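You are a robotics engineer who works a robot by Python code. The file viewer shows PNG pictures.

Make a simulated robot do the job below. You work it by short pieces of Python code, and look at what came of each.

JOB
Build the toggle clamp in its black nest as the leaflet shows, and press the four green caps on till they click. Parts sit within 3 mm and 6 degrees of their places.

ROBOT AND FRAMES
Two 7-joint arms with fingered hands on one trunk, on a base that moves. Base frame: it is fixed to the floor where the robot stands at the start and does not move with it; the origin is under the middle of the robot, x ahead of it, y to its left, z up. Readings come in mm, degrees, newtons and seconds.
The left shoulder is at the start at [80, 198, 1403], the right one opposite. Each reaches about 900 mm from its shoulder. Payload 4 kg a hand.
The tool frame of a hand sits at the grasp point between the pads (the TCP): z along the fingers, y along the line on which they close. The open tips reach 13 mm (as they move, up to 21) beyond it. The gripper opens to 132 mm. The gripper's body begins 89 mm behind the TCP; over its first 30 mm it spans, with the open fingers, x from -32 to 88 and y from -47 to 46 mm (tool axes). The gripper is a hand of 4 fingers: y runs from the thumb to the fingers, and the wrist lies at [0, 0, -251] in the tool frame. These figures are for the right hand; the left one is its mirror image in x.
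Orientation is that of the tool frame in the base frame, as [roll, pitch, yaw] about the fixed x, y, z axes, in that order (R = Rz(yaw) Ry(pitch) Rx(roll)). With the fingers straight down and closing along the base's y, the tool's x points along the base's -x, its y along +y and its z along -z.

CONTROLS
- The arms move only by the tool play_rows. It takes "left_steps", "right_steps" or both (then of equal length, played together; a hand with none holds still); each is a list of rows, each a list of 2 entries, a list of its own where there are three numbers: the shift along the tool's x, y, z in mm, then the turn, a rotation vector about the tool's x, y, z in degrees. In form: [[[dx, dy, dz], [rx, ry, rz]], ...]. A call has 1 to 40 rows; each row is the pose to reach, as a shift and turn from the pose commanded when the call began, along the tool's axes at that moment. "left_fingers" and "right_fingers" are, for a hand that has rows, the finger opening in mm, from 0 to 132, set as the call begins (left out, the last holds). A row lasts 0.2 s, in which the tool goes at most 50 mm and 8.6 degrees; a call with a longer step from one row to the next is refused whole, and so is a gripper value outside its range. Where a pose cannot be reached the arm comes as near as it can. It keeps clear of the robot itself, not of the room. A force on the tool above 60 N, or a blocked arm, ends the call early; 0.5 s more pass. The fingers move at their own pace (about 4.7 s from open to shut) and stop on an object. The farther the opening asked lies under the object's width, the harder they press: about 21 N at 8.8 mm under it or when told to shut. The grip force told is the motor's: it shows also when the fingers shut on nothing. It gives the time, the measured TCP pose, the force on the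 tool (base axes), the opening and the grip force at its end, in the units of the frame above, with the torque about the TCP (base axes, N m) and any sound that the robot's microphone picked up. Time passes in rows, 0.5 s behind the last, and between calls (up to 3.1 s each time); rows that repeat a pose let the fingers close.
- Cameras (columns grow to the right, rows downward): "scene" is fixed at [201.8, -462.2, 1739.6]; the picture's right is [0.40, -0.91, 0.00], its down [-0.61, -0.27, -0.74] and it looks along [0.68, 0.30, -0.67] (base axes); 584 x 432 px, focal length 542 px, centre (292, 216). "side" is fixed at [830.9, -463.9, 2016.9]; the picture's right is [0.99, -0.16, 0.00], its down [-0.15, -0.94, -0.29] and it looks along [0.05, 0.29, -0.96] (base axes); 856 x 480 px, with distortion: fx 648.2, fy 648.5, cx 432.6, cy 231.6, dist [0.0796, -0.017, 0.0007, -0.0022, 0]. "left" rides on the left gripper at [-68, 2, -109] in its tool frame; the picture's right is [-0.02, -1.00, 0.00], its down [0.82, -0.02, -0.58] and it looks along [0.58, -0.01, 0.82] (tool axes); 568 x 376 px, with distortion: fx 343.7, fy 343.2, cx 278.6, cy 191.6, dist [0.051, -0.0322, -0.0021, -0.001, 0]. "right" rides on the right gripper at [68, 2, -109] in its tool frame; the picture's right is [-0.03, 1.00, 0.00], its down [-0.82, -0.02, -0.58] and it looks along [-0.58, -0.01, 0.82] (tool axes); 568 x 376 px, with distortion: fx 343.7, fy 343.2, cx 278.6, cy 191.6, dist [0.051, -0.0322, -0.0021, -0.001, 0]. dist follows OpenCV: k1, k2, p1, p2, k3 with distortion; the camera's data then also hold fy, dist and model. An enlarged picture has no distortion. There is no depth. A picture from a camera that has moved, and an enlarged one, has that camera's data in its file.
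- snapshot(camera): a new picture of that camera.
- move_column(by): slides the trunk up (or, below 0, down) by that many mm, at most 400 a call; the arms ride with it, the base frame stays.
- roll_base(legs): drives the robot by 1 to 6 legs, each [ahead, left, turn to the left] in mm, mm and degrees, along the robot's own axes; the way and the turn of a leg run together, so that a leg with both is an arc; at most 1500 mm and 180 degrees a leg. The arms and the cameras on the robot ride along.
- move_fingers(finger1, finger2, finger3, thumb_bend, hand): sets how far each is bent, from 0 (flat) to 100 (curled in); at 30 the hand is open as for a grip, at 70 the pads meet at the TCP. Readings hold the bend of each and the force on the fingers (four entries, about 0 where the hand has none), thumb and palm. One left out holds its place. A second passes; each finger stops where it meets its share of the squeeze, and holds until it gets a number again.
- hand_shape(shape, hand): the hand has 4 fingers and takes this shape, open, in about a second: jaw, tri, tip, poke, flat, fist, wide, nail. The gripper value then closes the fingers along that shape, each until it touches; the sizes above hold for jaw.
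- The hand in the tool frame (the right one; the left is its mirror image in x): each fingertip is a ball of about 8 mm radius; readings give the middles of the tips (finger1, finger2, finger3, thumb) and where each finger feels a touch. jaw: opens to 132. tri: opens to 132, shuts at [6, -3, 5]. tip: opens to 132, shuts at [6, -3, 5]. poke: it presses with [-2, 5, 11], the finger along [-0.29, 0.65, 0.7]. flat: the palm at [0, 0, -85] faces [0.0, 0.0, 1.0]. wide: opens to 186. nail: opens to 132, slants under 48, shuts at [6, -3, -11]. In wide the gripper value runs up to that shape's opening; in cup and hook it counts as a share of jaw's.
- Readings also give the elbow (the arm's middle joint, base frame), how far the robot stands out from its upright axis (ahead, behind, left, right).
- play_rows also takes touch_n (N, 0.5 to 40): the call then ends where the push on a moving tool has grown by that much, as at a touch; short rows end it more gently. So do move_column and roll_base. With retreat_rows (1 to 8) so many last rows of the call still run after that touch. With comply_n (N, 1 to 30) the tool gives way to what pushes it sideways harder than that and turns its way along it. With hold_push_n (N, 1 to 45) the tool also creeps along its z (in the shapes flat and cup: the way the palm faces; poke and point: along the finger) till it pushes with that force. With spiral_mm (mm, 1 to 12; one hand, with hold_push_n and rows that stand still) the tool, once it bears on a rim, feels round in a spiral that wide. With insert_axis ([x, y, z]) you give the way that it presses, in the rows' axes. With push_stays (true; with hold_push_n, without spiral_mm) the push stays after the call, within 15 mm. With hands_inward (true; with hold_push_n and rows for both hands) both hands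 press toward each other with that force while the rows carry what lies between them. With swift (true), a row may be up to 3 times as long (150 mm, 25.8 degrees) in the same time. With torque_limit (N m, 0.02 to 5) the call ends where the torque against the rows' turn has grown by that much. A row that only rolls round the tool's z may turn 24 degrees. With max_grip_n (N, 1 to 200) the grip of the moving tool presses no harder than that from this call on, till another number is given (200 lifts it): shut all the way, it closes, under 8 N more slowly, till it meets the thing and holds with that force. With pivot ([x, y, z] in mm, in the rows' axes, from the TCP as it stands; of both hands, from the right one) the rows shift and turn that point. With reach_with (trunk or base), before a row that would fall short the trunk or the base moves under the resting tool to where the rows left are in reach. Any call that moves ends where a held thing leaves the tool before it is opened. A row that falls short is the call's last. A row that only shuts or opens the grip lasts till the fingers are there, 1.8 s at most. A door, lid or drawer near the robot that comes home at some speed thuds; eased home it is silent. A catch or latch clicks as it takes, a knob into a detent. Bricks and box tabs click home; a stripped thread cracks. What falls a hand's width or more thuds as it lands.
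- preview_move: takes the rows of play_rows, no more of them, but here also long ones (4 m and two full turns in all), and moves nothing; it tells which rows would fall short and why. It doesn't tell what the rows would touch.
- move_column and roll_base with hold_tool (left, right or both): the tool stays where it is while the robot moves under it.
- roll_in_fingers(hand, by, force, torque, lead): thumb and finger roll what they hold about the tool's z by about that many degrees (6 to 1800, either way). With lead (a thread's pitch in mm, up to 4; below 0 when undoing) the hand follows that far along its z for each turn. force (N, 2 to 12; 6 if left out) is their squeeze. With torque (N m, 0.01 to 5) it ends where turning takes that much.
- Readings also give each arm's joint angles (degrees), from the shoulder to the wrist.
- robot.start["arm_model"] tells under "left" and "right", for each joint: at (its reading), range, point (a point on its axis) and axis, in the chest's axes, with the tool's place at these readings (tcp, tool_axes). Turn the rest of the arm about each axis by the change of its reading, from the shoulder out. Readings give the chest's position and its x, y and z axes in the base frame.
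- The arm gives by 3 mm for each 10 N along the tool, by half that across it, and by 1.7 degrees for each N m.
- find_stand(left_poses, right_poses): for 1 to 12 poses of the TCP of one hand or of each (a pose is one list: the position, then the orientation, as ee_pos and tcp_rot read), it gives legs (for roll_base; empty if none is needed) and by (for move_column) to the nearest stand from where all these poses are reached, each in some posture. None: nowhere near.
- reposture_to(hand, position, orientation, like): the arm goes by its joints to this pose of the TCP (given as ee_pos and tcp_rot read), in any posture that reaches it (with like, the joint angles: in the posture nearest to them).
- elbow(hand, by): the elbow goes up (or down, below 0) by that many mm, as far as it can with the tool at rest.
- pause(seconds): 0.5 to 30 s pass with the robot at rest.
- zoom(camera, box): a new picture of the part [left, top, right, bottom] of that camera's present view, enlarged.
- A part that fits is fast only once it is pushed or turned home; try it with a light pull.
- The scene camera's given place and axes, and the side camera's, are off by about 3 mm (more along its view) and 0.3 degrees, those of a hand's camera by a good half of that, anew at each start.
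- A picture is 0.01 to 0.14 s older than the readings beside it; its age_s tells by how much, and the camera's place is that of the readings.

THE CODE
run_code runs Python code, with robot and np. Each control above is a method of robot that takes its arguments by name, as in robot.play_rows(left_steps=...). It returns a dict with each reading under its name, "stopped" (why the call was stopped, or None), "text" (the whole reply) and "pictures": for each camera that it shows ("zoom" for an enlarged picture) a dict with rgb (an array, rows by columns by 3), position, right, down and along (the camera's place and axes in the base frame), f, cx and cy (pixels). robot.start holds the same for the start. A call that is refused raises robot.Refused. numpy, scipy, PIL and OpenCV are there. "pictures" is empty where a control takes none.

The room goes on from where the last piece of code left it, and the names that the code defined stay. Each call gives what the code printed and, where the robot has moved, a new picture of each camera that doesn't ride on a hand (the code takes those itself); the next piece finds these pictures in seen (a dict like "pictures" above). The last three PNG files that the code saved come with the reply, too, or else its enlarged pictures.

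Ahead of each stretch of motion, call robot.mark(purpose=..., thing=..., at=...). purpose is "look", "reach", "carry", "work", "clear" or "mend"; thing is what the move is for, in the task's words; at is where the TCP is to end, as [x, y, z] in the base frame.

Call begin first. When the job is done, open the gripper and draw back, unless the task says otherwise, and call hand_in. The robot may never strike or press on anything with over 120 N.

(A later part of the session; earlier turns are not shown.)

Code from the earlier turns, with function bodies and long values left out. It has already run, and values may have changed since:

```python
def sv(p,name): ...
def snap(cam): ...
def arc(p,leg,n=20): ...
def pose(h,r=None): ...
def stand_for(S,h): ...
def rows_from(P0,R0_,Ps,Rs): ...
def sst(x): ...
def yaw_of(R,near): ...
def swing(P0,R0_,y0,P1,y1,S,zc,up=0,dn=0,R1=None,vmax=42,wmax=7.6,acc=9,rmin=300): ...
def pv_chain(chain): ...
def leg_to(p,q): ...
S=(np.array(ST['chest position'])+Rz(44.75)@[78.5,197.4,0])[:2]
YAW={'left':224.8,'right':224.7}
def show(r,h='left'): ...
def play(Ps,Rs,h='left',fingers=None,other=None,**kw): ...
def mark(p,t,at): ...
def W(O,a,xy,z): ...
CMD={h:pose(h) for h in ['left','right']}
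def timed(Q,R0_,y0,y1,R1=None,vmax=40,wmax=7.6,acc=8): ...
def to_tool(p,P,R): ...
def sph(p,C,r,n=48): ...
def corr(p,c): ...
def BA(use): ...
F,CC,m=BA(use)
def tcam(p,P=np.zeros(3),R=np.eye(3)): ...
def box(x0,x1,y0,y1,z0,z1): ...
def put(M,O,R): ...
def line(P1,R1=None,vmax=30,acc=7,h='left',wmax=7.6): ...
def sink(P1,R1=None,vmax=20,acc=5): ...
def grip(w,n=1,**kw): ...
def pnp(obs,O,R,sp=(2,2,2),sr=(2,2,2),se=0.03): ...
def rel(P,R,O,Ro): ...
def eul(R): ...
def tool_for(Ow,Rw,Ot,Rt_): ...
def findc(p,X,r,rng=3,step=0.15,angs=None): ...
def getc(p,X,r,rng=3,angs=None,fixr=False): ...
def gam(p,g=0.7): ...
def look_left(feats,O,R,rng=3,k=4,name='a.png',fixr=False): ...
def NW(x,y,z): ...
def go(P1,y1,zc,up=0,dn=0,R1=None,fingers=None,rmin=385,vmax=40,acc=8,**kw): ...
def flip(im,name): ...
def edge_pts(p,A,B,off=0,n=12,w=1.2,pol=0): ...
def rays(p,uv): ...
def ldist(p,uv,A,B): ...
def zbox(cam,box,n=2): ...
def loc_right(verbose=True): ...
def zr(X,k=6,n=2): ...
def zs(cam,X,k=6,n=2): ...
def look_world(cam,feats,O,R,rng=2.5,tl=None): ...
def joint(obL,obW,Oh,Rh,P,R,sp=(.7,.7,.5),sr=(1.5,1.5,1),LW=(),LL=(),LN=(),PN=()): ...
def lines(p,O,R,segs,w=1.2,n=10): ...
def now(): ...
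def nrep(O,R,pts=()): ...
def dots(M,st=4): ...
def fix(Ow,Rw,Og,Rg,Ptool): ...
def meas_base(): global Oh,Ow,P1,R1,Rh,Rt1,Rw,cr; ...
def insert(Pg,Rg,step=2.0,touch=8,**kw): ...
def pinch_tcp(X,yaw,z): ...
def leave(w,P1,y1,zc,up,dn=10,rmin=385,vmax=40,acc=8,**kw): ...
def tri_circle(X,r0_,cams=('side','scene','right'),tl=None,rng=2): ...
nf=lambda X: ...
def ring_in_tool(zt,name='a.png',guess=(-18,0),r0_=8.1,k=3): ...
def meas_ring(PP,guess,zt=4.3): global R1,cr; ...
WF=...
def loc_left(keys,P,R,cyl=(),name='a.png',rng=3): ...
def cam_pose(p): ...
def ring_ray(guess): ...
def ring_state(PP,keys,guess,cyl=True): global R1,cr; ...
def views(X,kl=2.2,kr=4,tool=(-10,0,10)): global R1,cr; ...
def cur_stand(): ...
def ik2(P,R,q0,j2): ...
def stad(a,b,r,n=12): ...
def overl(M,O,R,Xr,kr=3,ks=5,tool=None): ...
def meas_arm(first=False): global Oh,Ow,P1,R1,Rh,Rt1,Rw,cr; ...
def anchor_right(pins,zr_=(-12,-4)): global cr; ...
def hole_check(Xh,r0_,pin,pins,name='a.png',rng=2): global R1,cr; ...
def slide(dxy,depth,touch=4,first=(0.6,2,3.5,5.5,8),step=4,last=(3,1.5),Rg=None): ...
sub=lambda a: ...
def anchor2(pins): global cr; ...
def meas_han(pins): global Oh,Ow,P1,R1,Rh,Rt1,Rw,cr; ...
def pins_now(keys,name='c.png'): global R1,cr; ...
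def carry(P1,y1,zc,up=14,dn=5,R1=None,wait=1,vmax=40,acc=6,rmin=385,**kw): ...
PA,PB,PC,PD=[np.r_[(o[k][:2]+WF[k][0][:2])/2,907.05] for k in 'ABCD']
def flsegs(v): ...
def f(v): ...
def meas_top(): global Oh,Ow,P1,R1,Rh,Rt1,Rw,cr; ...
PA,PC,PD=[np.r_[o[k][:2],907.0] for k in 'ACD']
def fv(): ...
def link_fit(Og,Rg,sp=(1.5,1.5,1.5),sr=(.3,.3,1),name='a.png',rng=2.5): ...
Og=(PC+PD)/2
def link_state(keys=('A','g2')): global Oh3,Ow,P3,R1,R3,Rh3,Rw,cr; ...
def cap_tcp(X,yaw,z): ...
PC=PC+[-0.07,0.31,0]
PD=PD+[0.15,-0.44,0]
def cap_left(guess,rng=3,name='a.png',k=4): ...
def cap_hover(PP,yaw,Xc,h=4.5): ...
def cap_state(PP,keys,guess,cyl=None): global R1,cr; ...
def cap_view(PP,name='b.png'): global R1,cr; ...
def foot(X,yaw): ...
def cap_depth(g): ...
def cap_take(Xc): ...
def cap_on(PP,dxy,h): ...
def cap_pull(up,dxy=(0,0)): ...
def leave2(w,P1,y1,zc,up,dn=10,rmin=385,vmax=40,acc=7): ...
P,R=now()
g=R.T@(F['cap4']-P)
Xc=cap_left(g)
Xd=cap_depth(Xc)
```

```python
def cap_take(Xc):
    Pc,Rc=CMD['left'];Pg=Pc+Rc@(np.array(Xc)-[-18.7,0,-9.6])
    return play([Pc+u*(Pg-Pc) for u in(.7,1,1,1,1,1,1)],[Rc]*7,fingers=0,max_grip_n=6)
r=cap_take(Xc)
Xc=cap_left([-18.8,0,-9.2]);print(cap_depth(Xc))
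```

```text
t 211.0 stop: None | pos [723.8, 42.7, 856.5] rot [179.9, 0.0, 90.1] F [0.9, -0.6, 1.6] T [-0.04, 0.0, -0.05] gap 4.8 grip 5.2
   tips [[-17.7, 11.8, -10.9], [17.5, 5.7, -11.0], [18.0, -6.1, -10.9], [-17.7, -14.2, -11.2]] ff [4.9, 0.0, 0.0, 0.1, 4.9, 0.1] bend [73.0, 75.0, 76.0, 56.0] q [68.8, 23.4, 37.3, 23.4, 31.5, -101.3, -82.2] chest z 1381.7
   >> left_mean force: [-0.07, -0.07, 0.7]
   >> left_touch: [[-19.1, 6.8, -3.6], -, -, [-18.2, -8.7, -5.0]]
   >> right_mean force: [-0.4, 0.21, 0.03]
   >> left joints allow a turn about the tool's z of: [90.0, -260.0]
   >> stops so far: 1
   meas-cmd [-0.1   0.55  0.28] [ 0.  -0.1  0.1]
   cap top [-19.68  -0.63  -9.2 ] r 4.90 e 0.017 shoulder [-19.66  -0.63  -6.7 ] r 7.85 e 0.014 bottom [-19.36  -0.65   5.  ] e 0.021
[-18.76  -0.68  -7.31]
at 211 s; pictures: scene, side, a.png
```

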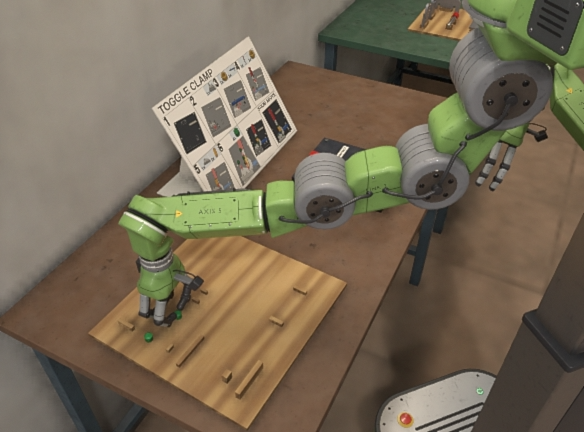

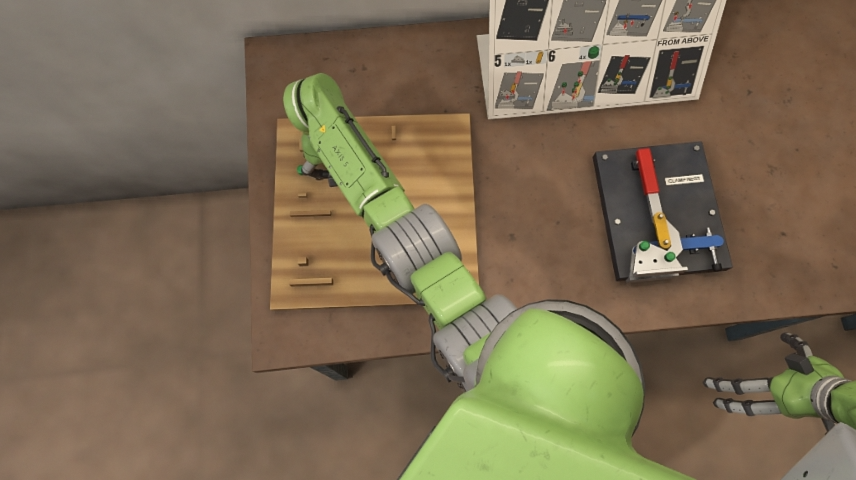

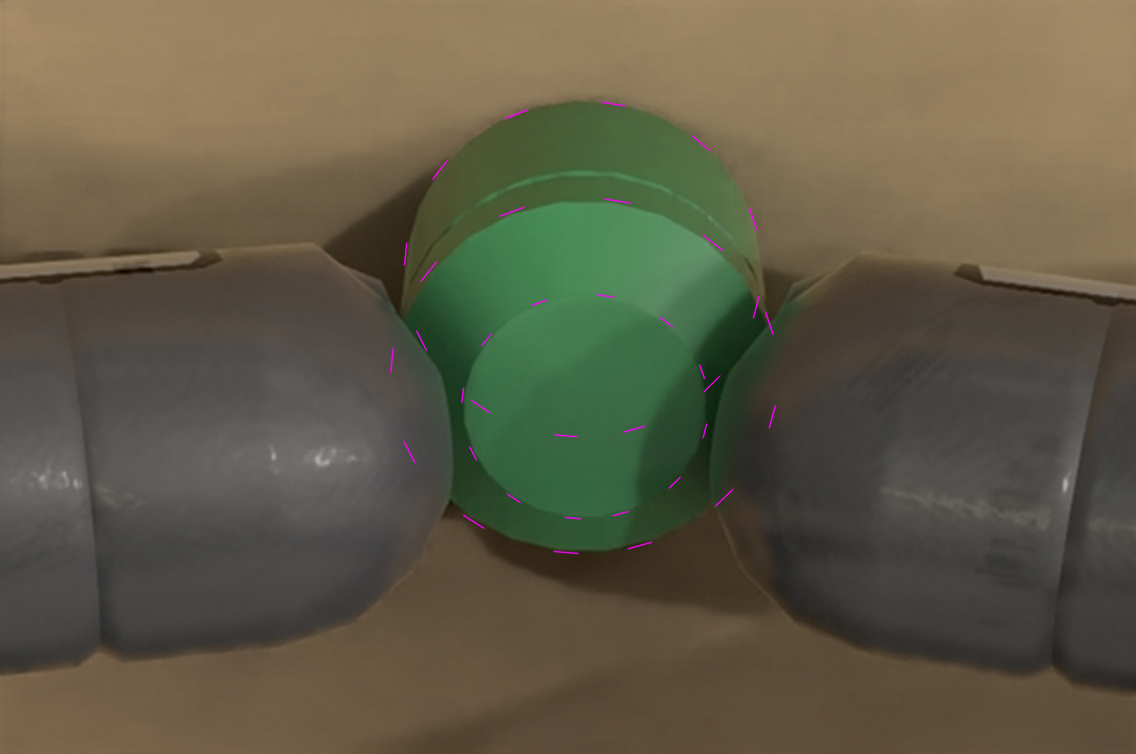

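```python
mark('carry','green cap',cap_tcp(PC,42,904.5))
r=play(*line(CMD['left'][0]+[0,0,7],acc=4))
Xc=cap_left([-18.8,0,-9.2]);Xd=cap_depth(Xc);print(Xd)
```

```text
t 212.1 stop: None | pos [723.5, 41.0, 864.0] rot [179.9, 0.0, 90.1] F [0.5, -0.3, 0.6] T [0.0, 0.01, 0.03] gap 4.1 grip 6.2
   tips [[-17.7, 11.8, -10.9], [17.5, 5.7, -11.0], [18.0, -6.1, -10.9], [-17.7, -14.2, -11.2]] ff [5.6, 0.0, 0.0, 0.0, 5.6, 0.0] bend [72.0, 75.0, 76.0, 57.0] q [68.9, 22.7, 38.8, 23.6, 32.1, -102.6, -81.7] chest z 1381.7
   >> left_touch: [[-19.0, 7.0, -4.5], -, -, [-18.9, -9.0, -4.2]]
   >> left joints allow a turn about the tool's z of: [90.0, -250.0]
   >> stops so far: 1
   meas-cmd [-0.4  -1.15  0.78] [ 0.  -0.1  0.1]
   cap top [-19.82  -0.75  -9.2 ] r 4.90 e 0.026 shoulder [-19.83  -0.68  -6.7 ] r 7.83 e 0.028 bottom [-19.45  -0.33   5.  ] e 0.020
[-18.84  -0.72  -7.12]
at 212 s; pictures: scene, side, a.png
```

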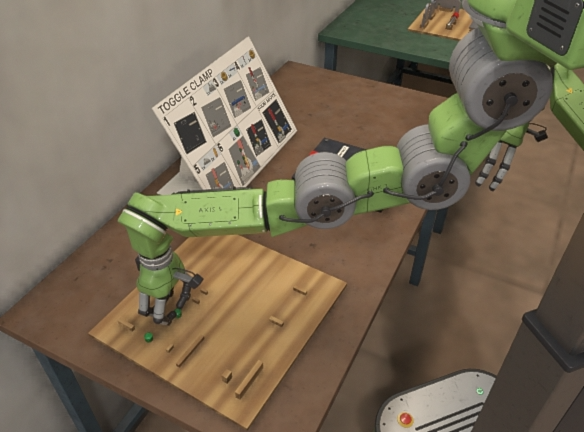

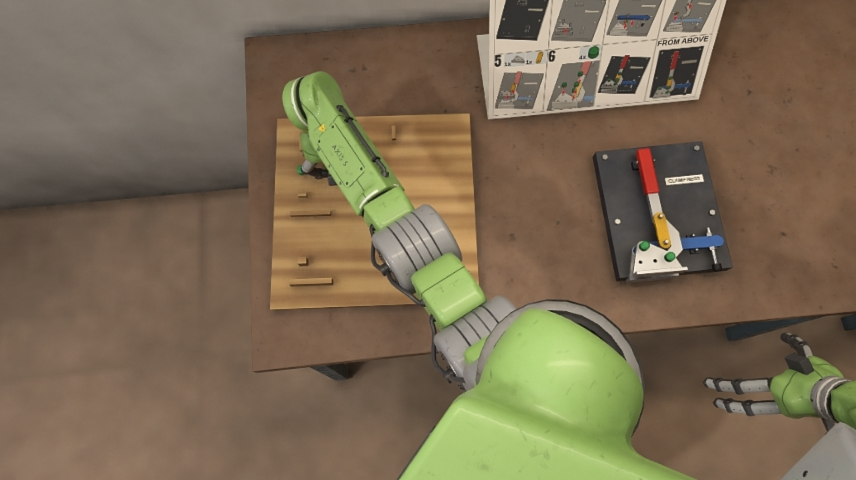

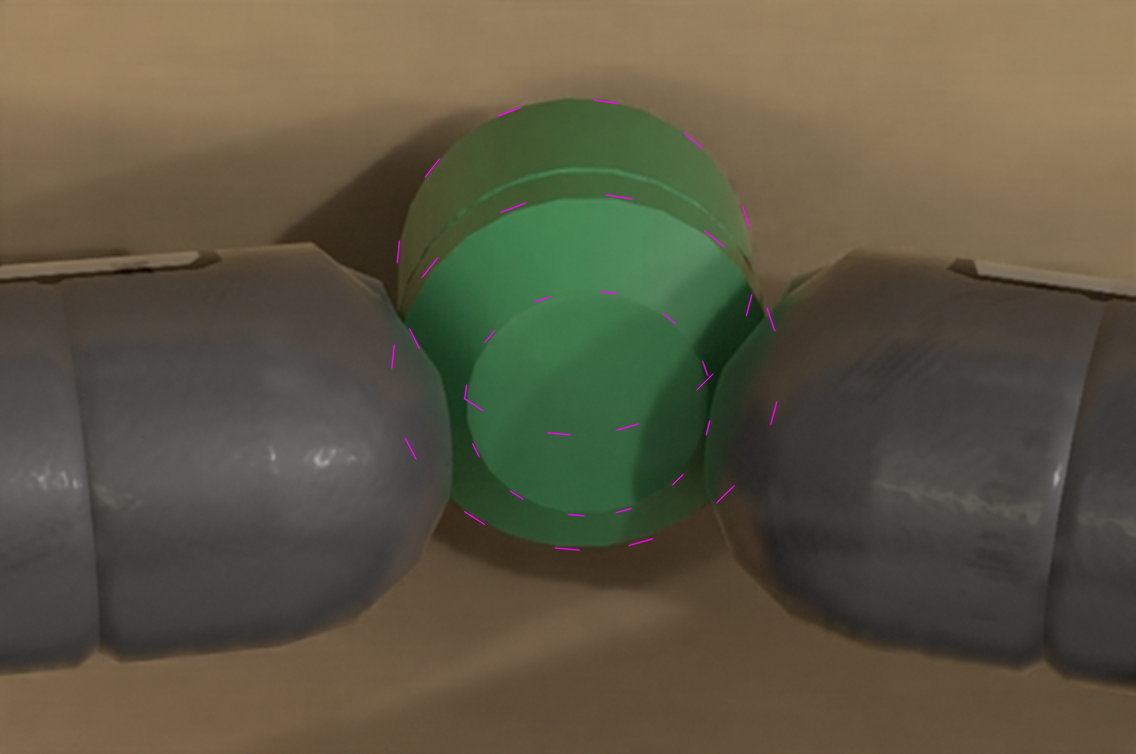

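```python
WF['A']=(PA+[0,0,5.5],5.0);WF['B']=(PB+[0,0,5.5],5.0)
WF['As']=(PA+[0,0,3.0],8.0);WF['Bs']=(PB+[0,0,3.0],8.0)
Xc=np.array([-18.8,-0.6,-7.1])
r=carry(cap_hover(PC,42,Xc)+[0.9,0.2,0],42,937,up=8,dn=7,wait=0)
Xc=cap_left(Xc);Xd=cap_depth(Xc);print(Xd)
Xb,Rw,Xc=cap_state(PC,['As'],0.6*Xd+0.4*Xc)
sv(gam(tcam(snap('left'))),'a.png')
```

```text
24 every row is in reach
t 218.0 stop: None | pos [1302.4, -200.1, 917.7] rot [180.0, -0.2, 42.2] F [-0.1, 0.5, -1.6] T [0.01, -0.04, 0.0] gap 3.7 grip 5.9
   tips [[-17.5, 13.0, -10.4], [17.5, 5.7, -11.0], [18.0, -6.1, -10.9], [-19.5, -13.3, -10.9]] ff [5.3, 0.0, 0.1, 0.1, 5.1, 0.1] bend [72.0, 75.0, 76.0, 57.0] q [-10.9, -12.3, 76.7, 31.1, 39.2, -117.1, -42.5] chest z 1380.4
   >> left_touch: [[-18.2, 7.5, -3.5], -, -, [-19.0, -9.8, -4.0]]
   >> left joints allow a turn about the tool's z of: [140.0, -220.0]
   >> stops so far: 1
   meas-cmd [-0.88 -0.74 -0.9 ] [ 0.13 -0.15  0.2 ]
   cap top [-20.04  -0.06  -7.1 ] r 4.94 e 0.126 shoulder [-20.45  -0.29  -4.6 ] r 7.71 e 0.061 bottom [-20.5   -0.27   7.1 ] e 0.140
[-18.67  -0.42  -3.13]
   cap top [-22.01  -0.27  -4.72] r 5.05 e 0.111 shoulder [-22.41  -0.29  -2.22] r 7.68 e 0.045 bottom [-22.49  -1.64   9.48] e 0.081
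    As d [ 0.73 -0.83  0.  ] r 7.99 e 0.011
   left loc [-0.71  0.76  0.18  0.    0.   -0.01] cost 0.6
   right loc 5 [-0.84 -0.21 -0.48  0.1   0.2   0.01] cost 13.0
   joint: part [ 0.43 -0.03 -0.2  -0.61  0.49  0.  ] tool [-0.59 -0.03 -0.01 -0.    0.   -0.01] cost 27.1
   tcp [1299.83 -199.16  918.69] cmd [1303.28 -199.36  918.6 ] | cap bottom - pin top [-3.25 -1.97  2.14] axis [-0.02 -0.    1.  ]
at 218 s; pictures: scene, side, b.png, c.png, a.png
```

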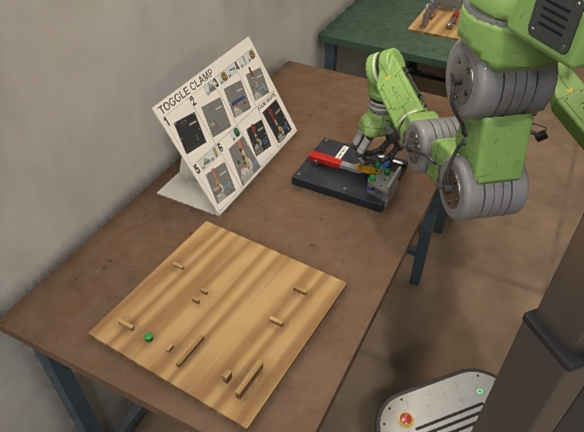

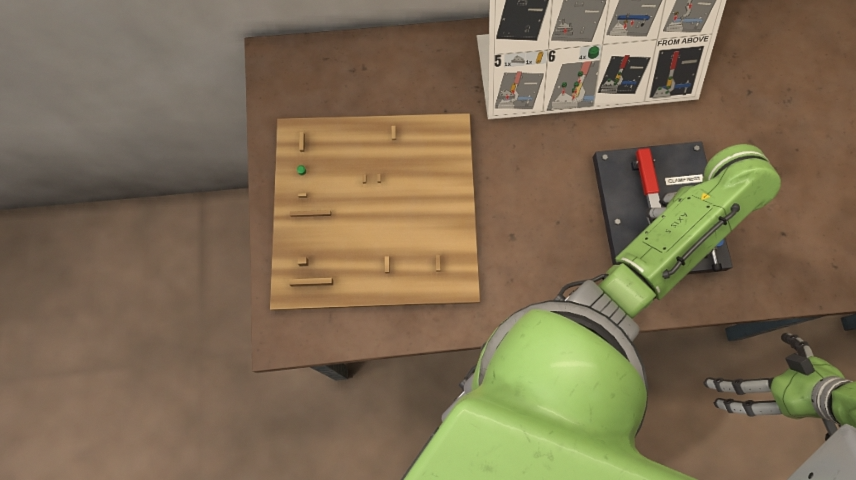

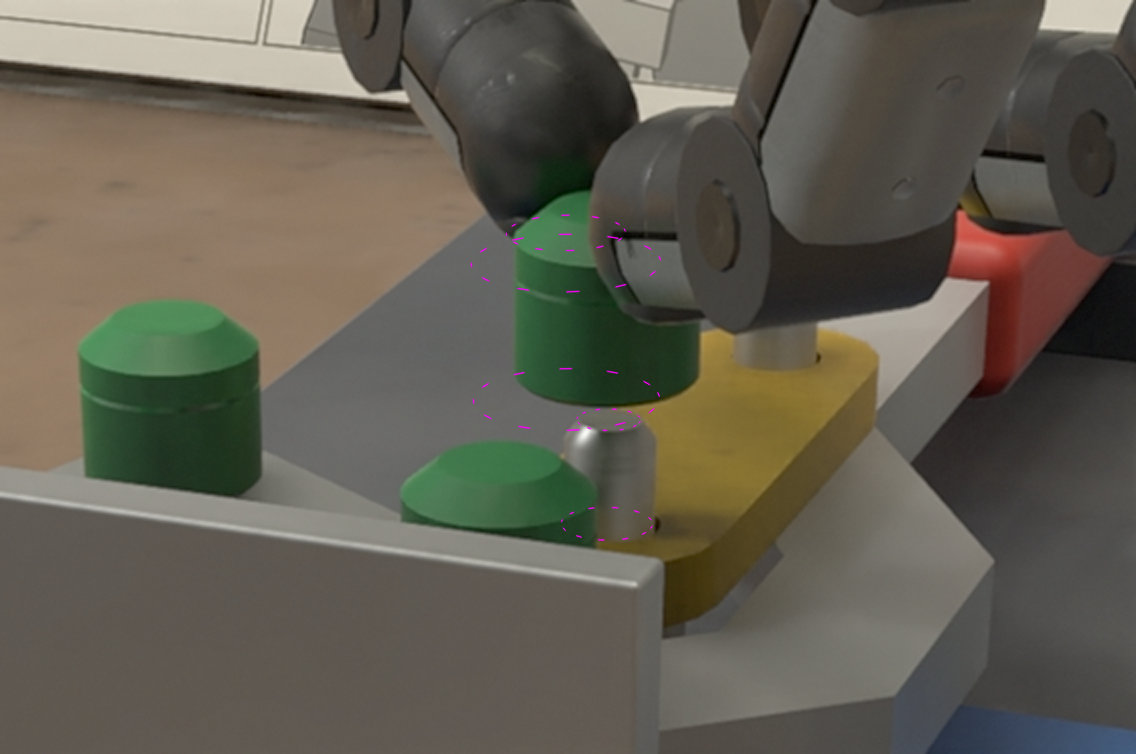

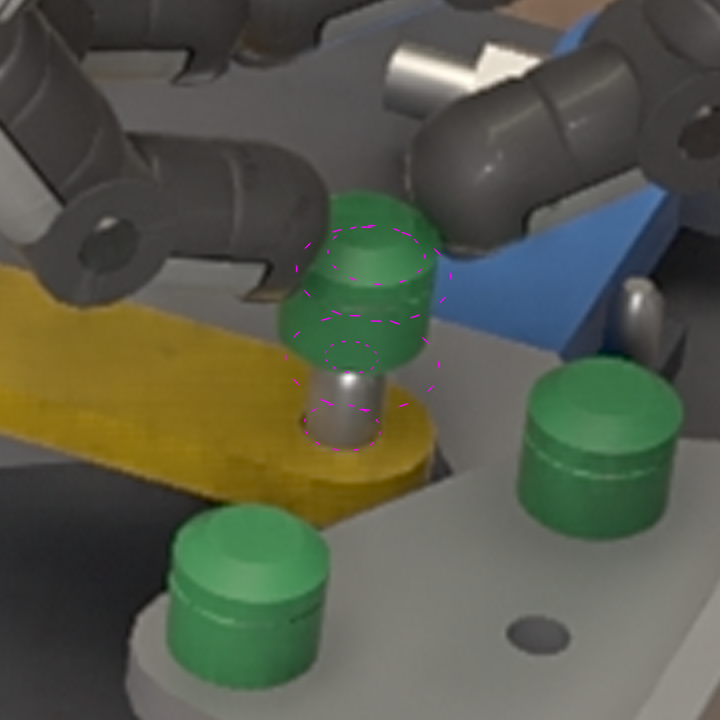

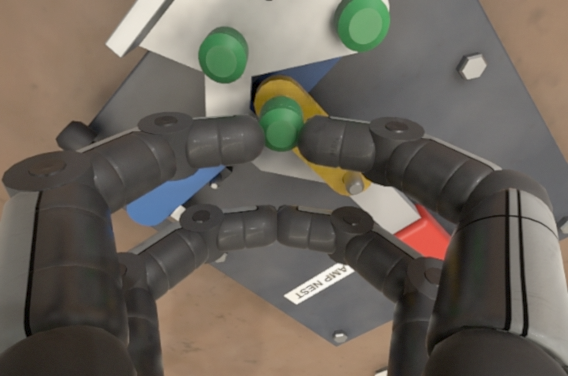

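```python
cap_left.__defaults__=(0.9,'a.png',4)
Xc=cap_left([-18.8,-0.6,-7.1]);Xd=cap_depth(Xc);print(Xd)
Xb,Rw,Xc=cap_state(PC,['As','Bs','D'],0.6*Xd+0.4*Xc)
```

```text
cap top [-18.96  -0.44  -7.1 ] r 4.98 e 0.021 shoulder [-18.98  -0.44  -4.6 ] r 7.95 e 0.019 bottom [-18.8   -0.44   7.1 ] e 0.019
[-18.79  -0.46  -6.69]
   cap top [-18.85  -0.44  -6.86] r 4.98 e 0.021 shoulder [-18.87  -0.45  -4.36] r 7.97 e 0.021 bottom [-18.72  -0.43   7.34] e 0.002
    As d [ 0.73 -0.83  0.  ] r 7.99 e 0.016
    Bs d [ 0.81 -0.69  0.  ] r 7.98 e 0.009
    D d [ 0.64 -0.46  0.  ] r 2.77 e 0.029
   left loc [-0.65  0.69 -0.25 -0.03  0.02 -0.14] cost 1.6
   right loc 5 [-0.84 -0.22 -0.5   0.1   0.2   0.01] cost 13.0
   joint: part [ 0.16  0.02  0.01 -0.    0.62 -0.  ] tool [ 0.1   0.09  0.   -0.    0.   -0.  ] cost 2.6
   tcp [1300.58 -199.11  918.26] cmd [1303.28 -199.36  918.6 ] | cap bottom - pin top [-0.25  0.45  3.65] axis [-0.01 -0.01  1.  ]
at 218 s; pictures: a.png, b.png, c.png
```

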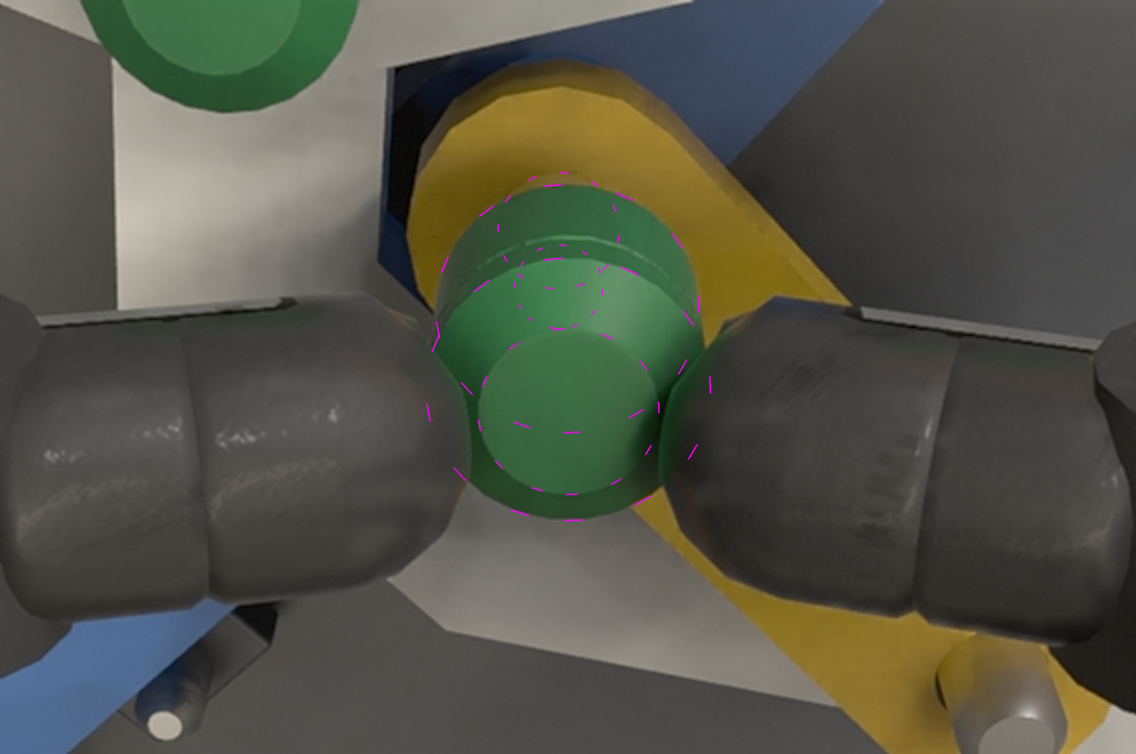

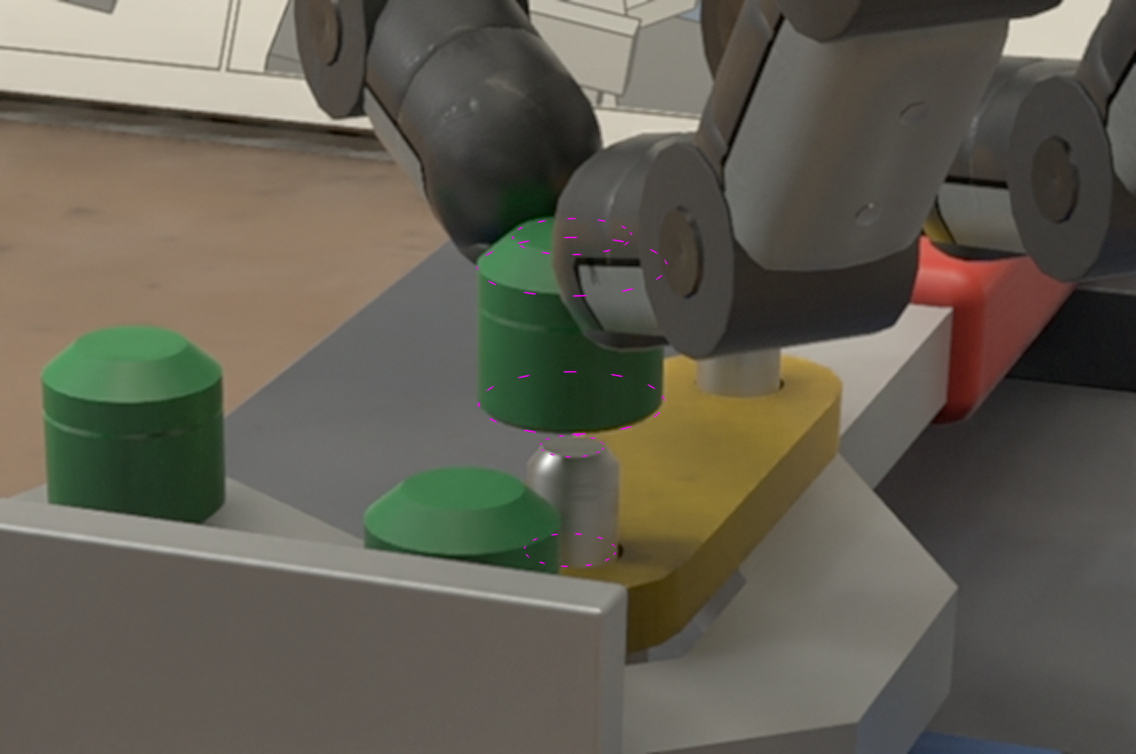

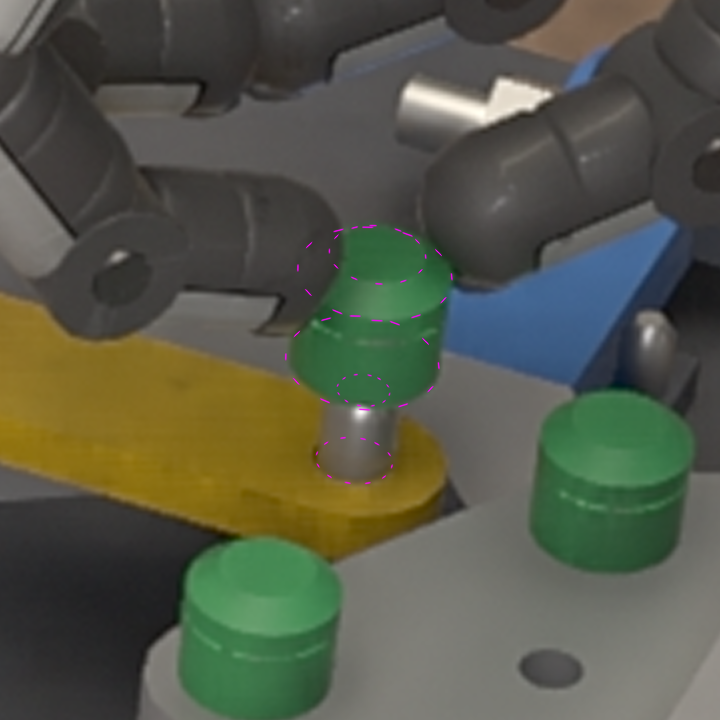

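```python
r=cap_on(PC,[0.2,-0.45],3.9)
cap_view(PC);sv(gam(tcam(snap('left'))),'a.png')
```

```text
t 219.9 stop: None | pos [1302.5, -198.7, 905.7] rot [-179.9, -0.1, 42.2] F [0.1, -0.6, 0.3] T [0.01, -0.01, 0.01] gap 3.7 grip 6.1
   tips [[-18.0, 13.2, -10.3], [17.5, 5.7, -11.0], [18.0, -6.1, -10.9], [-19.5, -13.3, -10.9]] ff [5.5, 0.0, 0.0, 0.0, 5.4, 0.0] bend [72.0, 75.0, 76.0, 57.0] q [-10.9, -11.6, 74.6, 31.0, 38.1, -115.2, -43.5] chest z 1380.4
   >> left_touch: [[-18.4, 6.9, -3.6], -, -, [-18.3, -8.7, -3.8]]
   >> left joints allow a turn about the tool's z of: [140.0, -220.0]
   >> stops so far: 1
   meas-cmd [-0.98  1.11 -0.3 ] [ 0.14 -0.01  0.2 ]
t 221.4 stop: None | pos [1302.1, -199.3, 905.2] rot [-179.9, -0.2, 42.2] F [-2.7, 1.0, 12.8] T [-0.16, 0.18, -0.07] gap 3.9 grip 11.9
   tips [[-18.2, 12.9, -11.6], [17.5, 5.7, -11.0], [18.2, -4.6, -10.3], [-19.7, -14.0, -11.3]] ff [14.3, 0.0, 0.1, 0.0, 17.8, 0.1] bend [73.0, 75.0, 76.0, 57.0] q [-10.9, -11.1, 74.0, 30.8, 37.9, -114.6, -43.8] chest z 1381.6
   >> left_touch: [[-18.9, 6.7, -3.5], -, -, [-19.1, -9.0, -3.4]]
   >> left joints allow a turn about the tool's z of: [140.0, -220.0]
   >> heard: snap
   >> stops so far: 1
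   meas-cmd [-1.38  0.51  6.2 ] [ 0.21 -0.08  0.2 ]
at 221 s; pictures: scene, side, b.png, c.png, a.png
```

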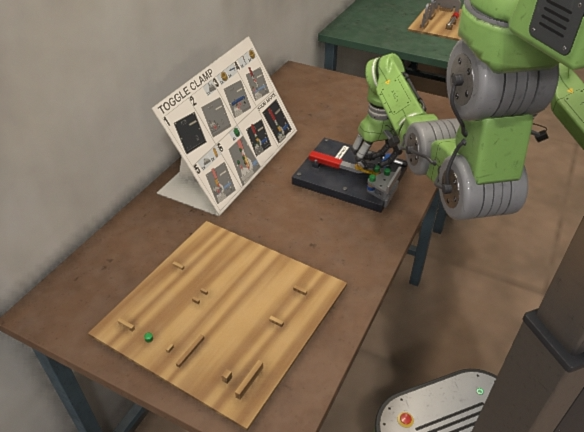

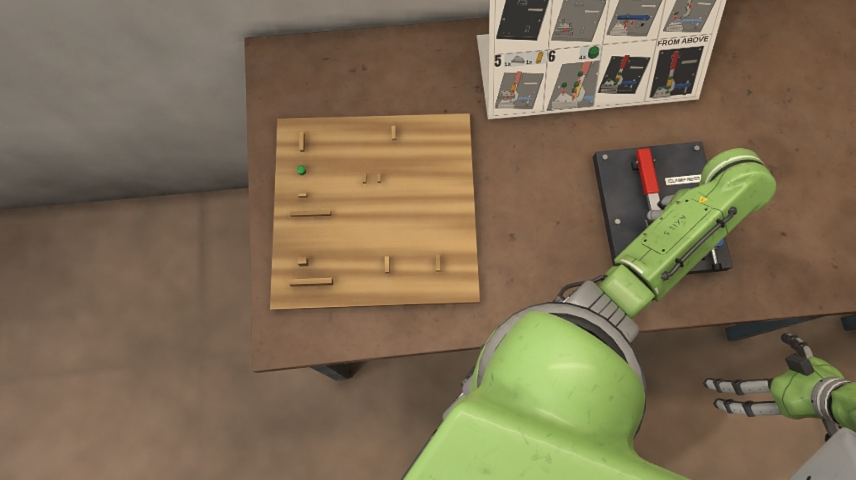

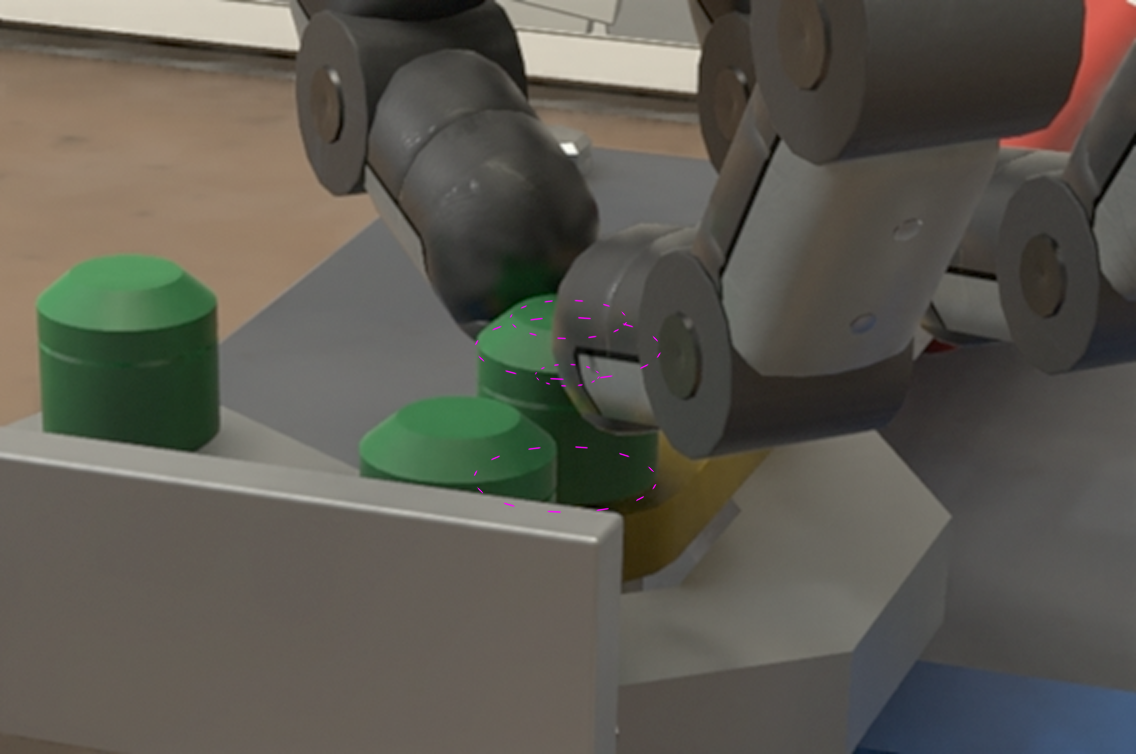

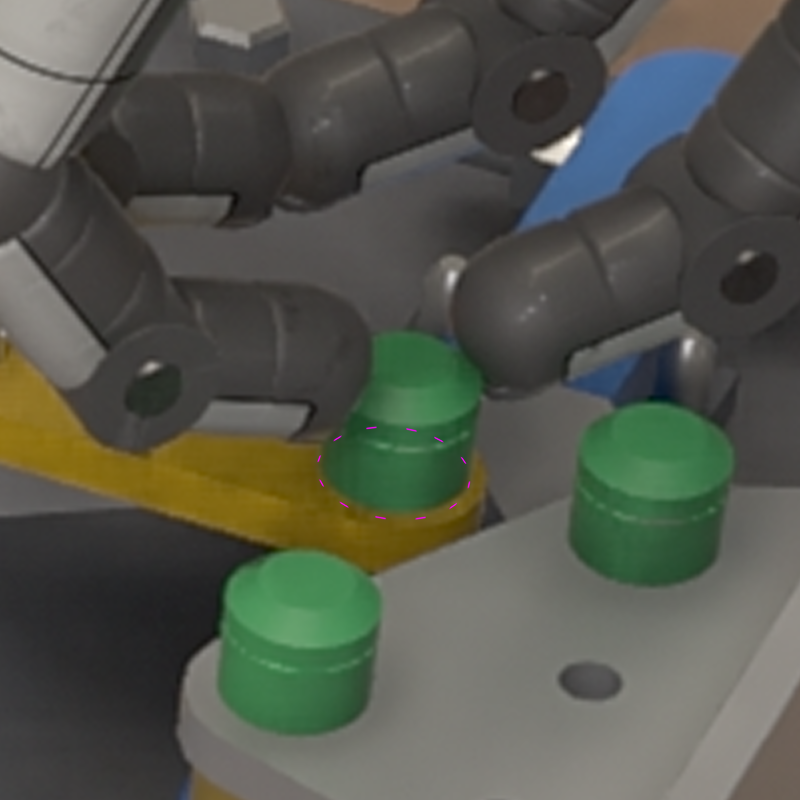

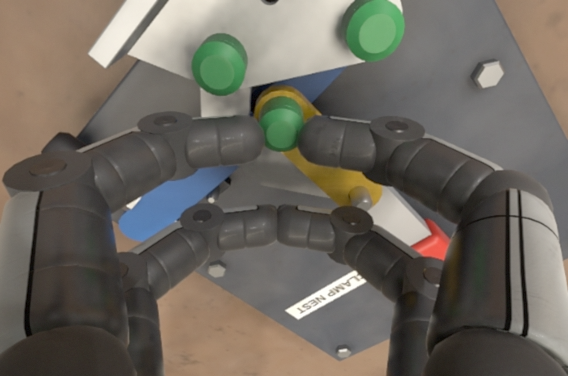

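```python
r=cap_pull(8.2,(-0.3,0.1));cap_view(PC)
if r['left_mean force'][2]<-0.7:
    mark('reach','green cap',cap_tcp(F['cap3'],145,855))
    r=leave(26,cap_tcp(F['cap3'],145,859.5)+[0.6,0,0],145,936,up=13,dn=20,acc=7,rmin=385)
    P,R=now();g=R.T@(F['cap3']-P);print(g);Xc=cap_left(g,rng=2);Xd=cap_depth(Xc);print(Xd)
    sv(gam(zs('scene',F['cap3'],n=2)),'c.png')
    q=zs('side',PD,n=3);print('D',getc(q,PD,2.75,rng=1.2)[0]-PD)
    for nm,X in(('A',PA),('B',PB),('C',PC)):
        q=zs('side',X,n=3);print(nm,getc(q,X+[0,0,5.5],5,rng=1)[0]-X)
```

```text
t 222.5 stop: None | pos [1302.8, -200.7, 906.2] rot [180.0, -0.2, 42.2] F [-0.4, -0.1, -2.2] T [0.04, -0.04, -0.03] gap 2.2 grip 11.6
   tips [[-18.1, 12.0, -10.5], [17.5, 5.7, -11.0], [18.2, -4.6, -10.3], [-19.2, -11.9, -10.6]] ff [9.6, 0.0, 0.1, 0.0, 9.7, 0.1] bend [72.0, 75.0, 76.0, 57.0] q [-11.0, -11.9, 74.8, 31.2, 38.1, -115.0, -43.5] chest z 1380.9
   >> left_mean force: [0.22, 0.1, -1.98]
   >> left_touch: [[-18.8, 7.1, -3.3], -, -, [-18.9, -8.4, -3.1]]
   >> right_mean force: [0.28, -0.11, 0.13]
   >> left joints allow a turn about the tool's z of: [140.0, -220.0]
   >> stops so far: 1
   meas-cmd [-0.38 -0.99 -1.  ] [ 0.13 -0.15  0.2 ]
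26 every row is in reach
t 230.0 stop: None | pos [636.1, 55.5, 859.3] rot [-179.8, 0.2, 145.0] F [0.5, -0.1, -1.0] T [0.02, 0.03, -0.01] gap 25.2 grip 0.0
   tips [[-18.0, 21.6, -11.0], [17.7, 19.8, -10.2], [18.0, -21.2, -11.2], [-19.1, -21.4, -10.5]] ff [0.0, 0.1, 0.0, 0.0, 0.0, 0.0] bend [67.0, 68.0, 67.0, 52.0] q [76.1, 51.7, 8.8, 14.8, 26.5, -90.0, -39.2] chest z 1379.8
   >> left joints allow a turn about the tool's z of: [130.0, -210.0]
   >> stops so far: 1
   meas-cmd [-3.62 -0.41 -0.2 ] [-0.28 -0.05 -0.  ]
[-20.16   1.07  -4.7 ]
   cap top [-19.67   1.74  -4.7 ] r 4.99 e 0.019 shoulder [-19.68   1.74  -2.2 ] r 7.97 e 0.019 bottom [-19.55   1.76   9.5 ] e 0.016
[-19.62   1.76  -4.56]
D [0.02 0.01 0.  ]
A [ 0.01 -0.04  5.5 ]
B [-0.02 -0.03  5.5 ]
C [ 0.03 -0.08  5.5 ]
at 230 s; pictures: scene, side, b.png, a.png, c.png
```

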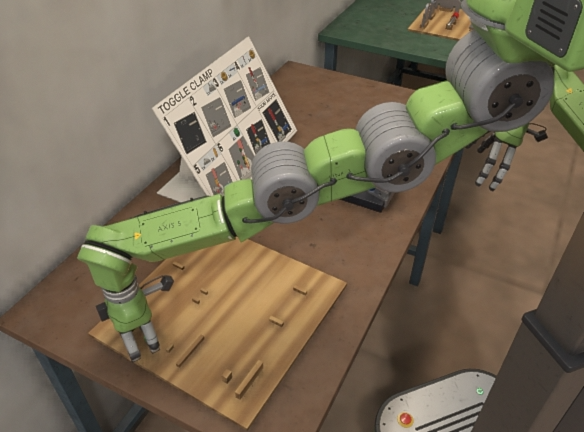

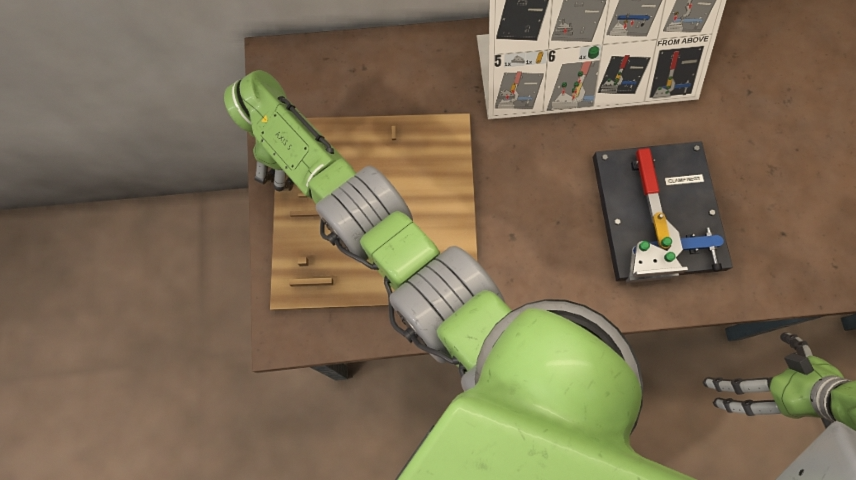

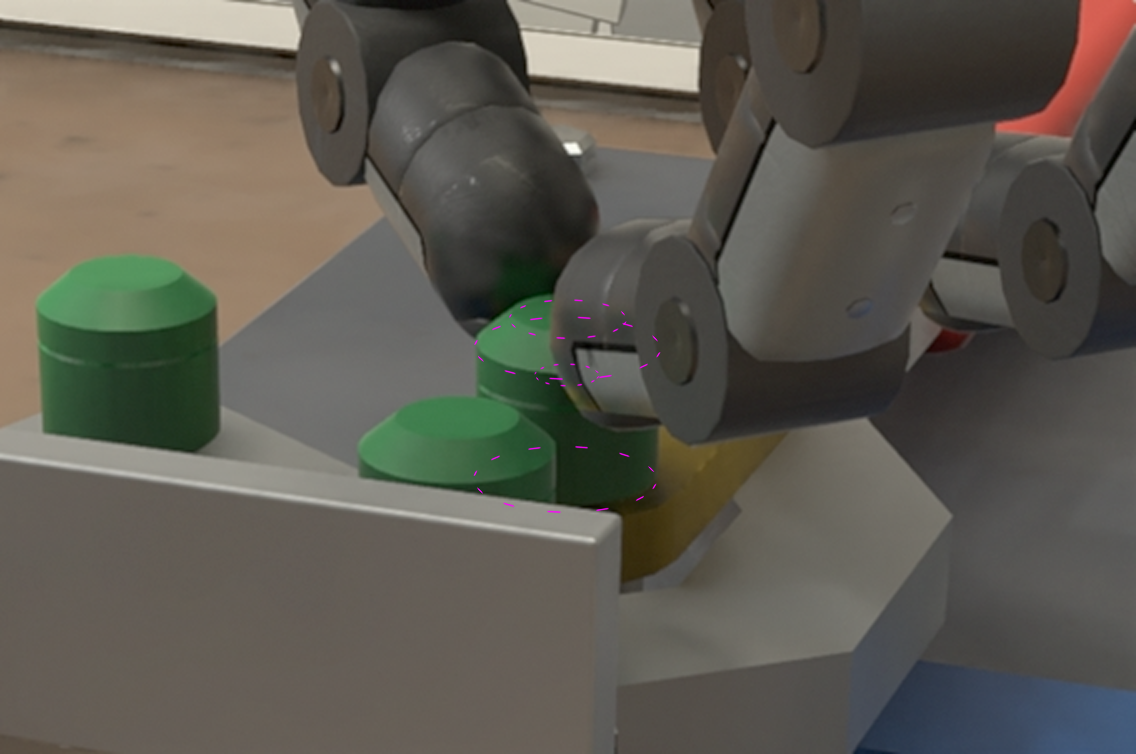

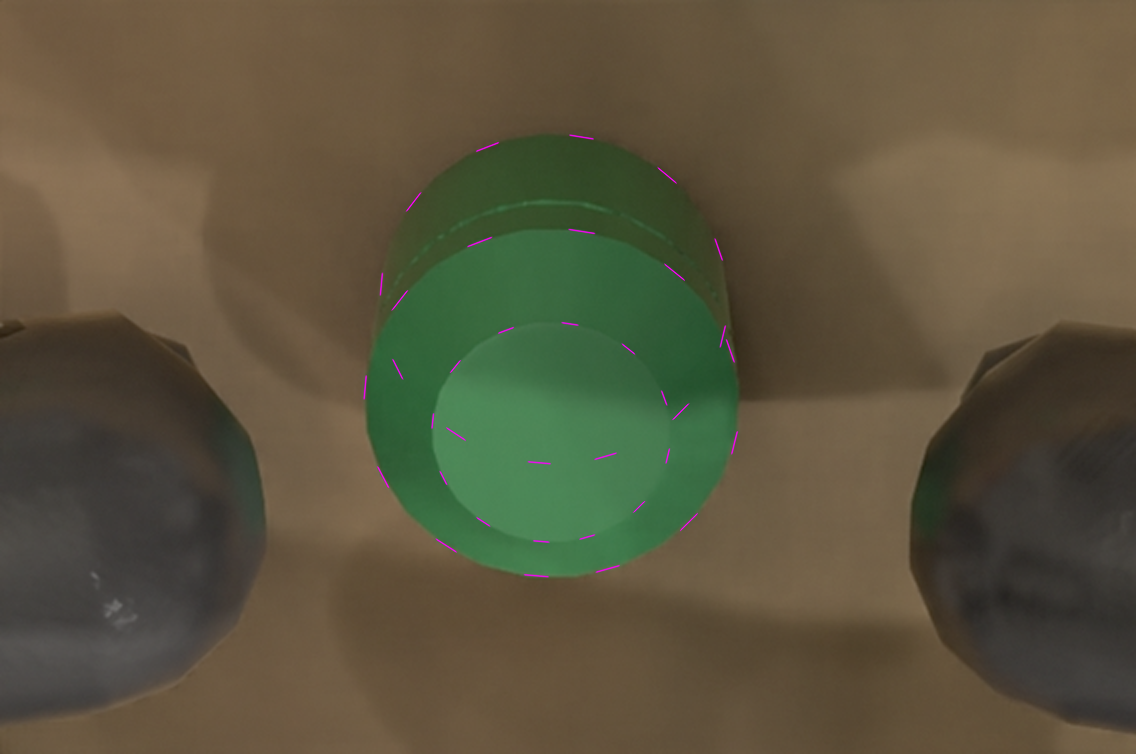

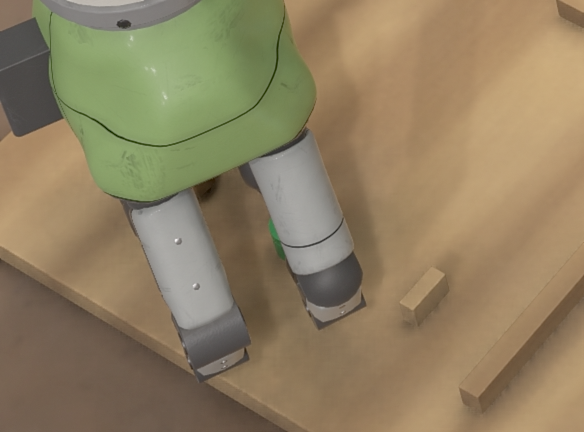

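```python
r=cap_take(Xc+[0,-0.2,0.6])
Xc=cap_left([-18.8,0,-9.2],rng=1.5);Xd=cap_depth(Xc);print(Xd)
```

```text
t 231.8 stop: None | pos [640.4, 56.3, 853.1] rot [-179.8, 0.2, 145.0] F [0.2, 0.2, 0.7] T [0.0, 0.0, -0.01] gap 5.6 grip 4.9
   tips [[-18.2, 13.1, -10.8], [18.2, 6.2, -10.8], [18.1, -5.5, -11.6], [-17.8, -14.2, -11.9]] ff [3.9, 0.1, 0.0, 0.0, 3.9, 0.1] bend [72.0, 76.0, 75.0, 56.0] q [75.8, 54.0, 5.3, 14.7, 25.8, -88.2, -39.6] chest z 1379.8
   >> left_mean force: [0.41, 0.21, 0.03]
   >> left_touch: [[-18.6, 7.3, -7.7], -, -, [-18.0, -7.4, -7.8]]
   >> right_mean force: [0.02, -0.01, 0.05]
   >> left joints allow a turn about the tool's z of: [130.0, -210.0]
   >> stops so far: 1
   meas-cmd [-1.01 -0.31 -0.9 ] [-0.28 -0.05 -0.  ]
   cap top [-17.83  -0.22  -9.2 ] r 5.01 e 0.016 shoulder [-17.84  -0.21  -6.7 ] r 8.02 e 0.019 bottom [-17.79  -0.2    5.  ] e 0.003
[-18.05  -0.2   -9.62]
at 232 s; pictures: scene, side, a.png
```

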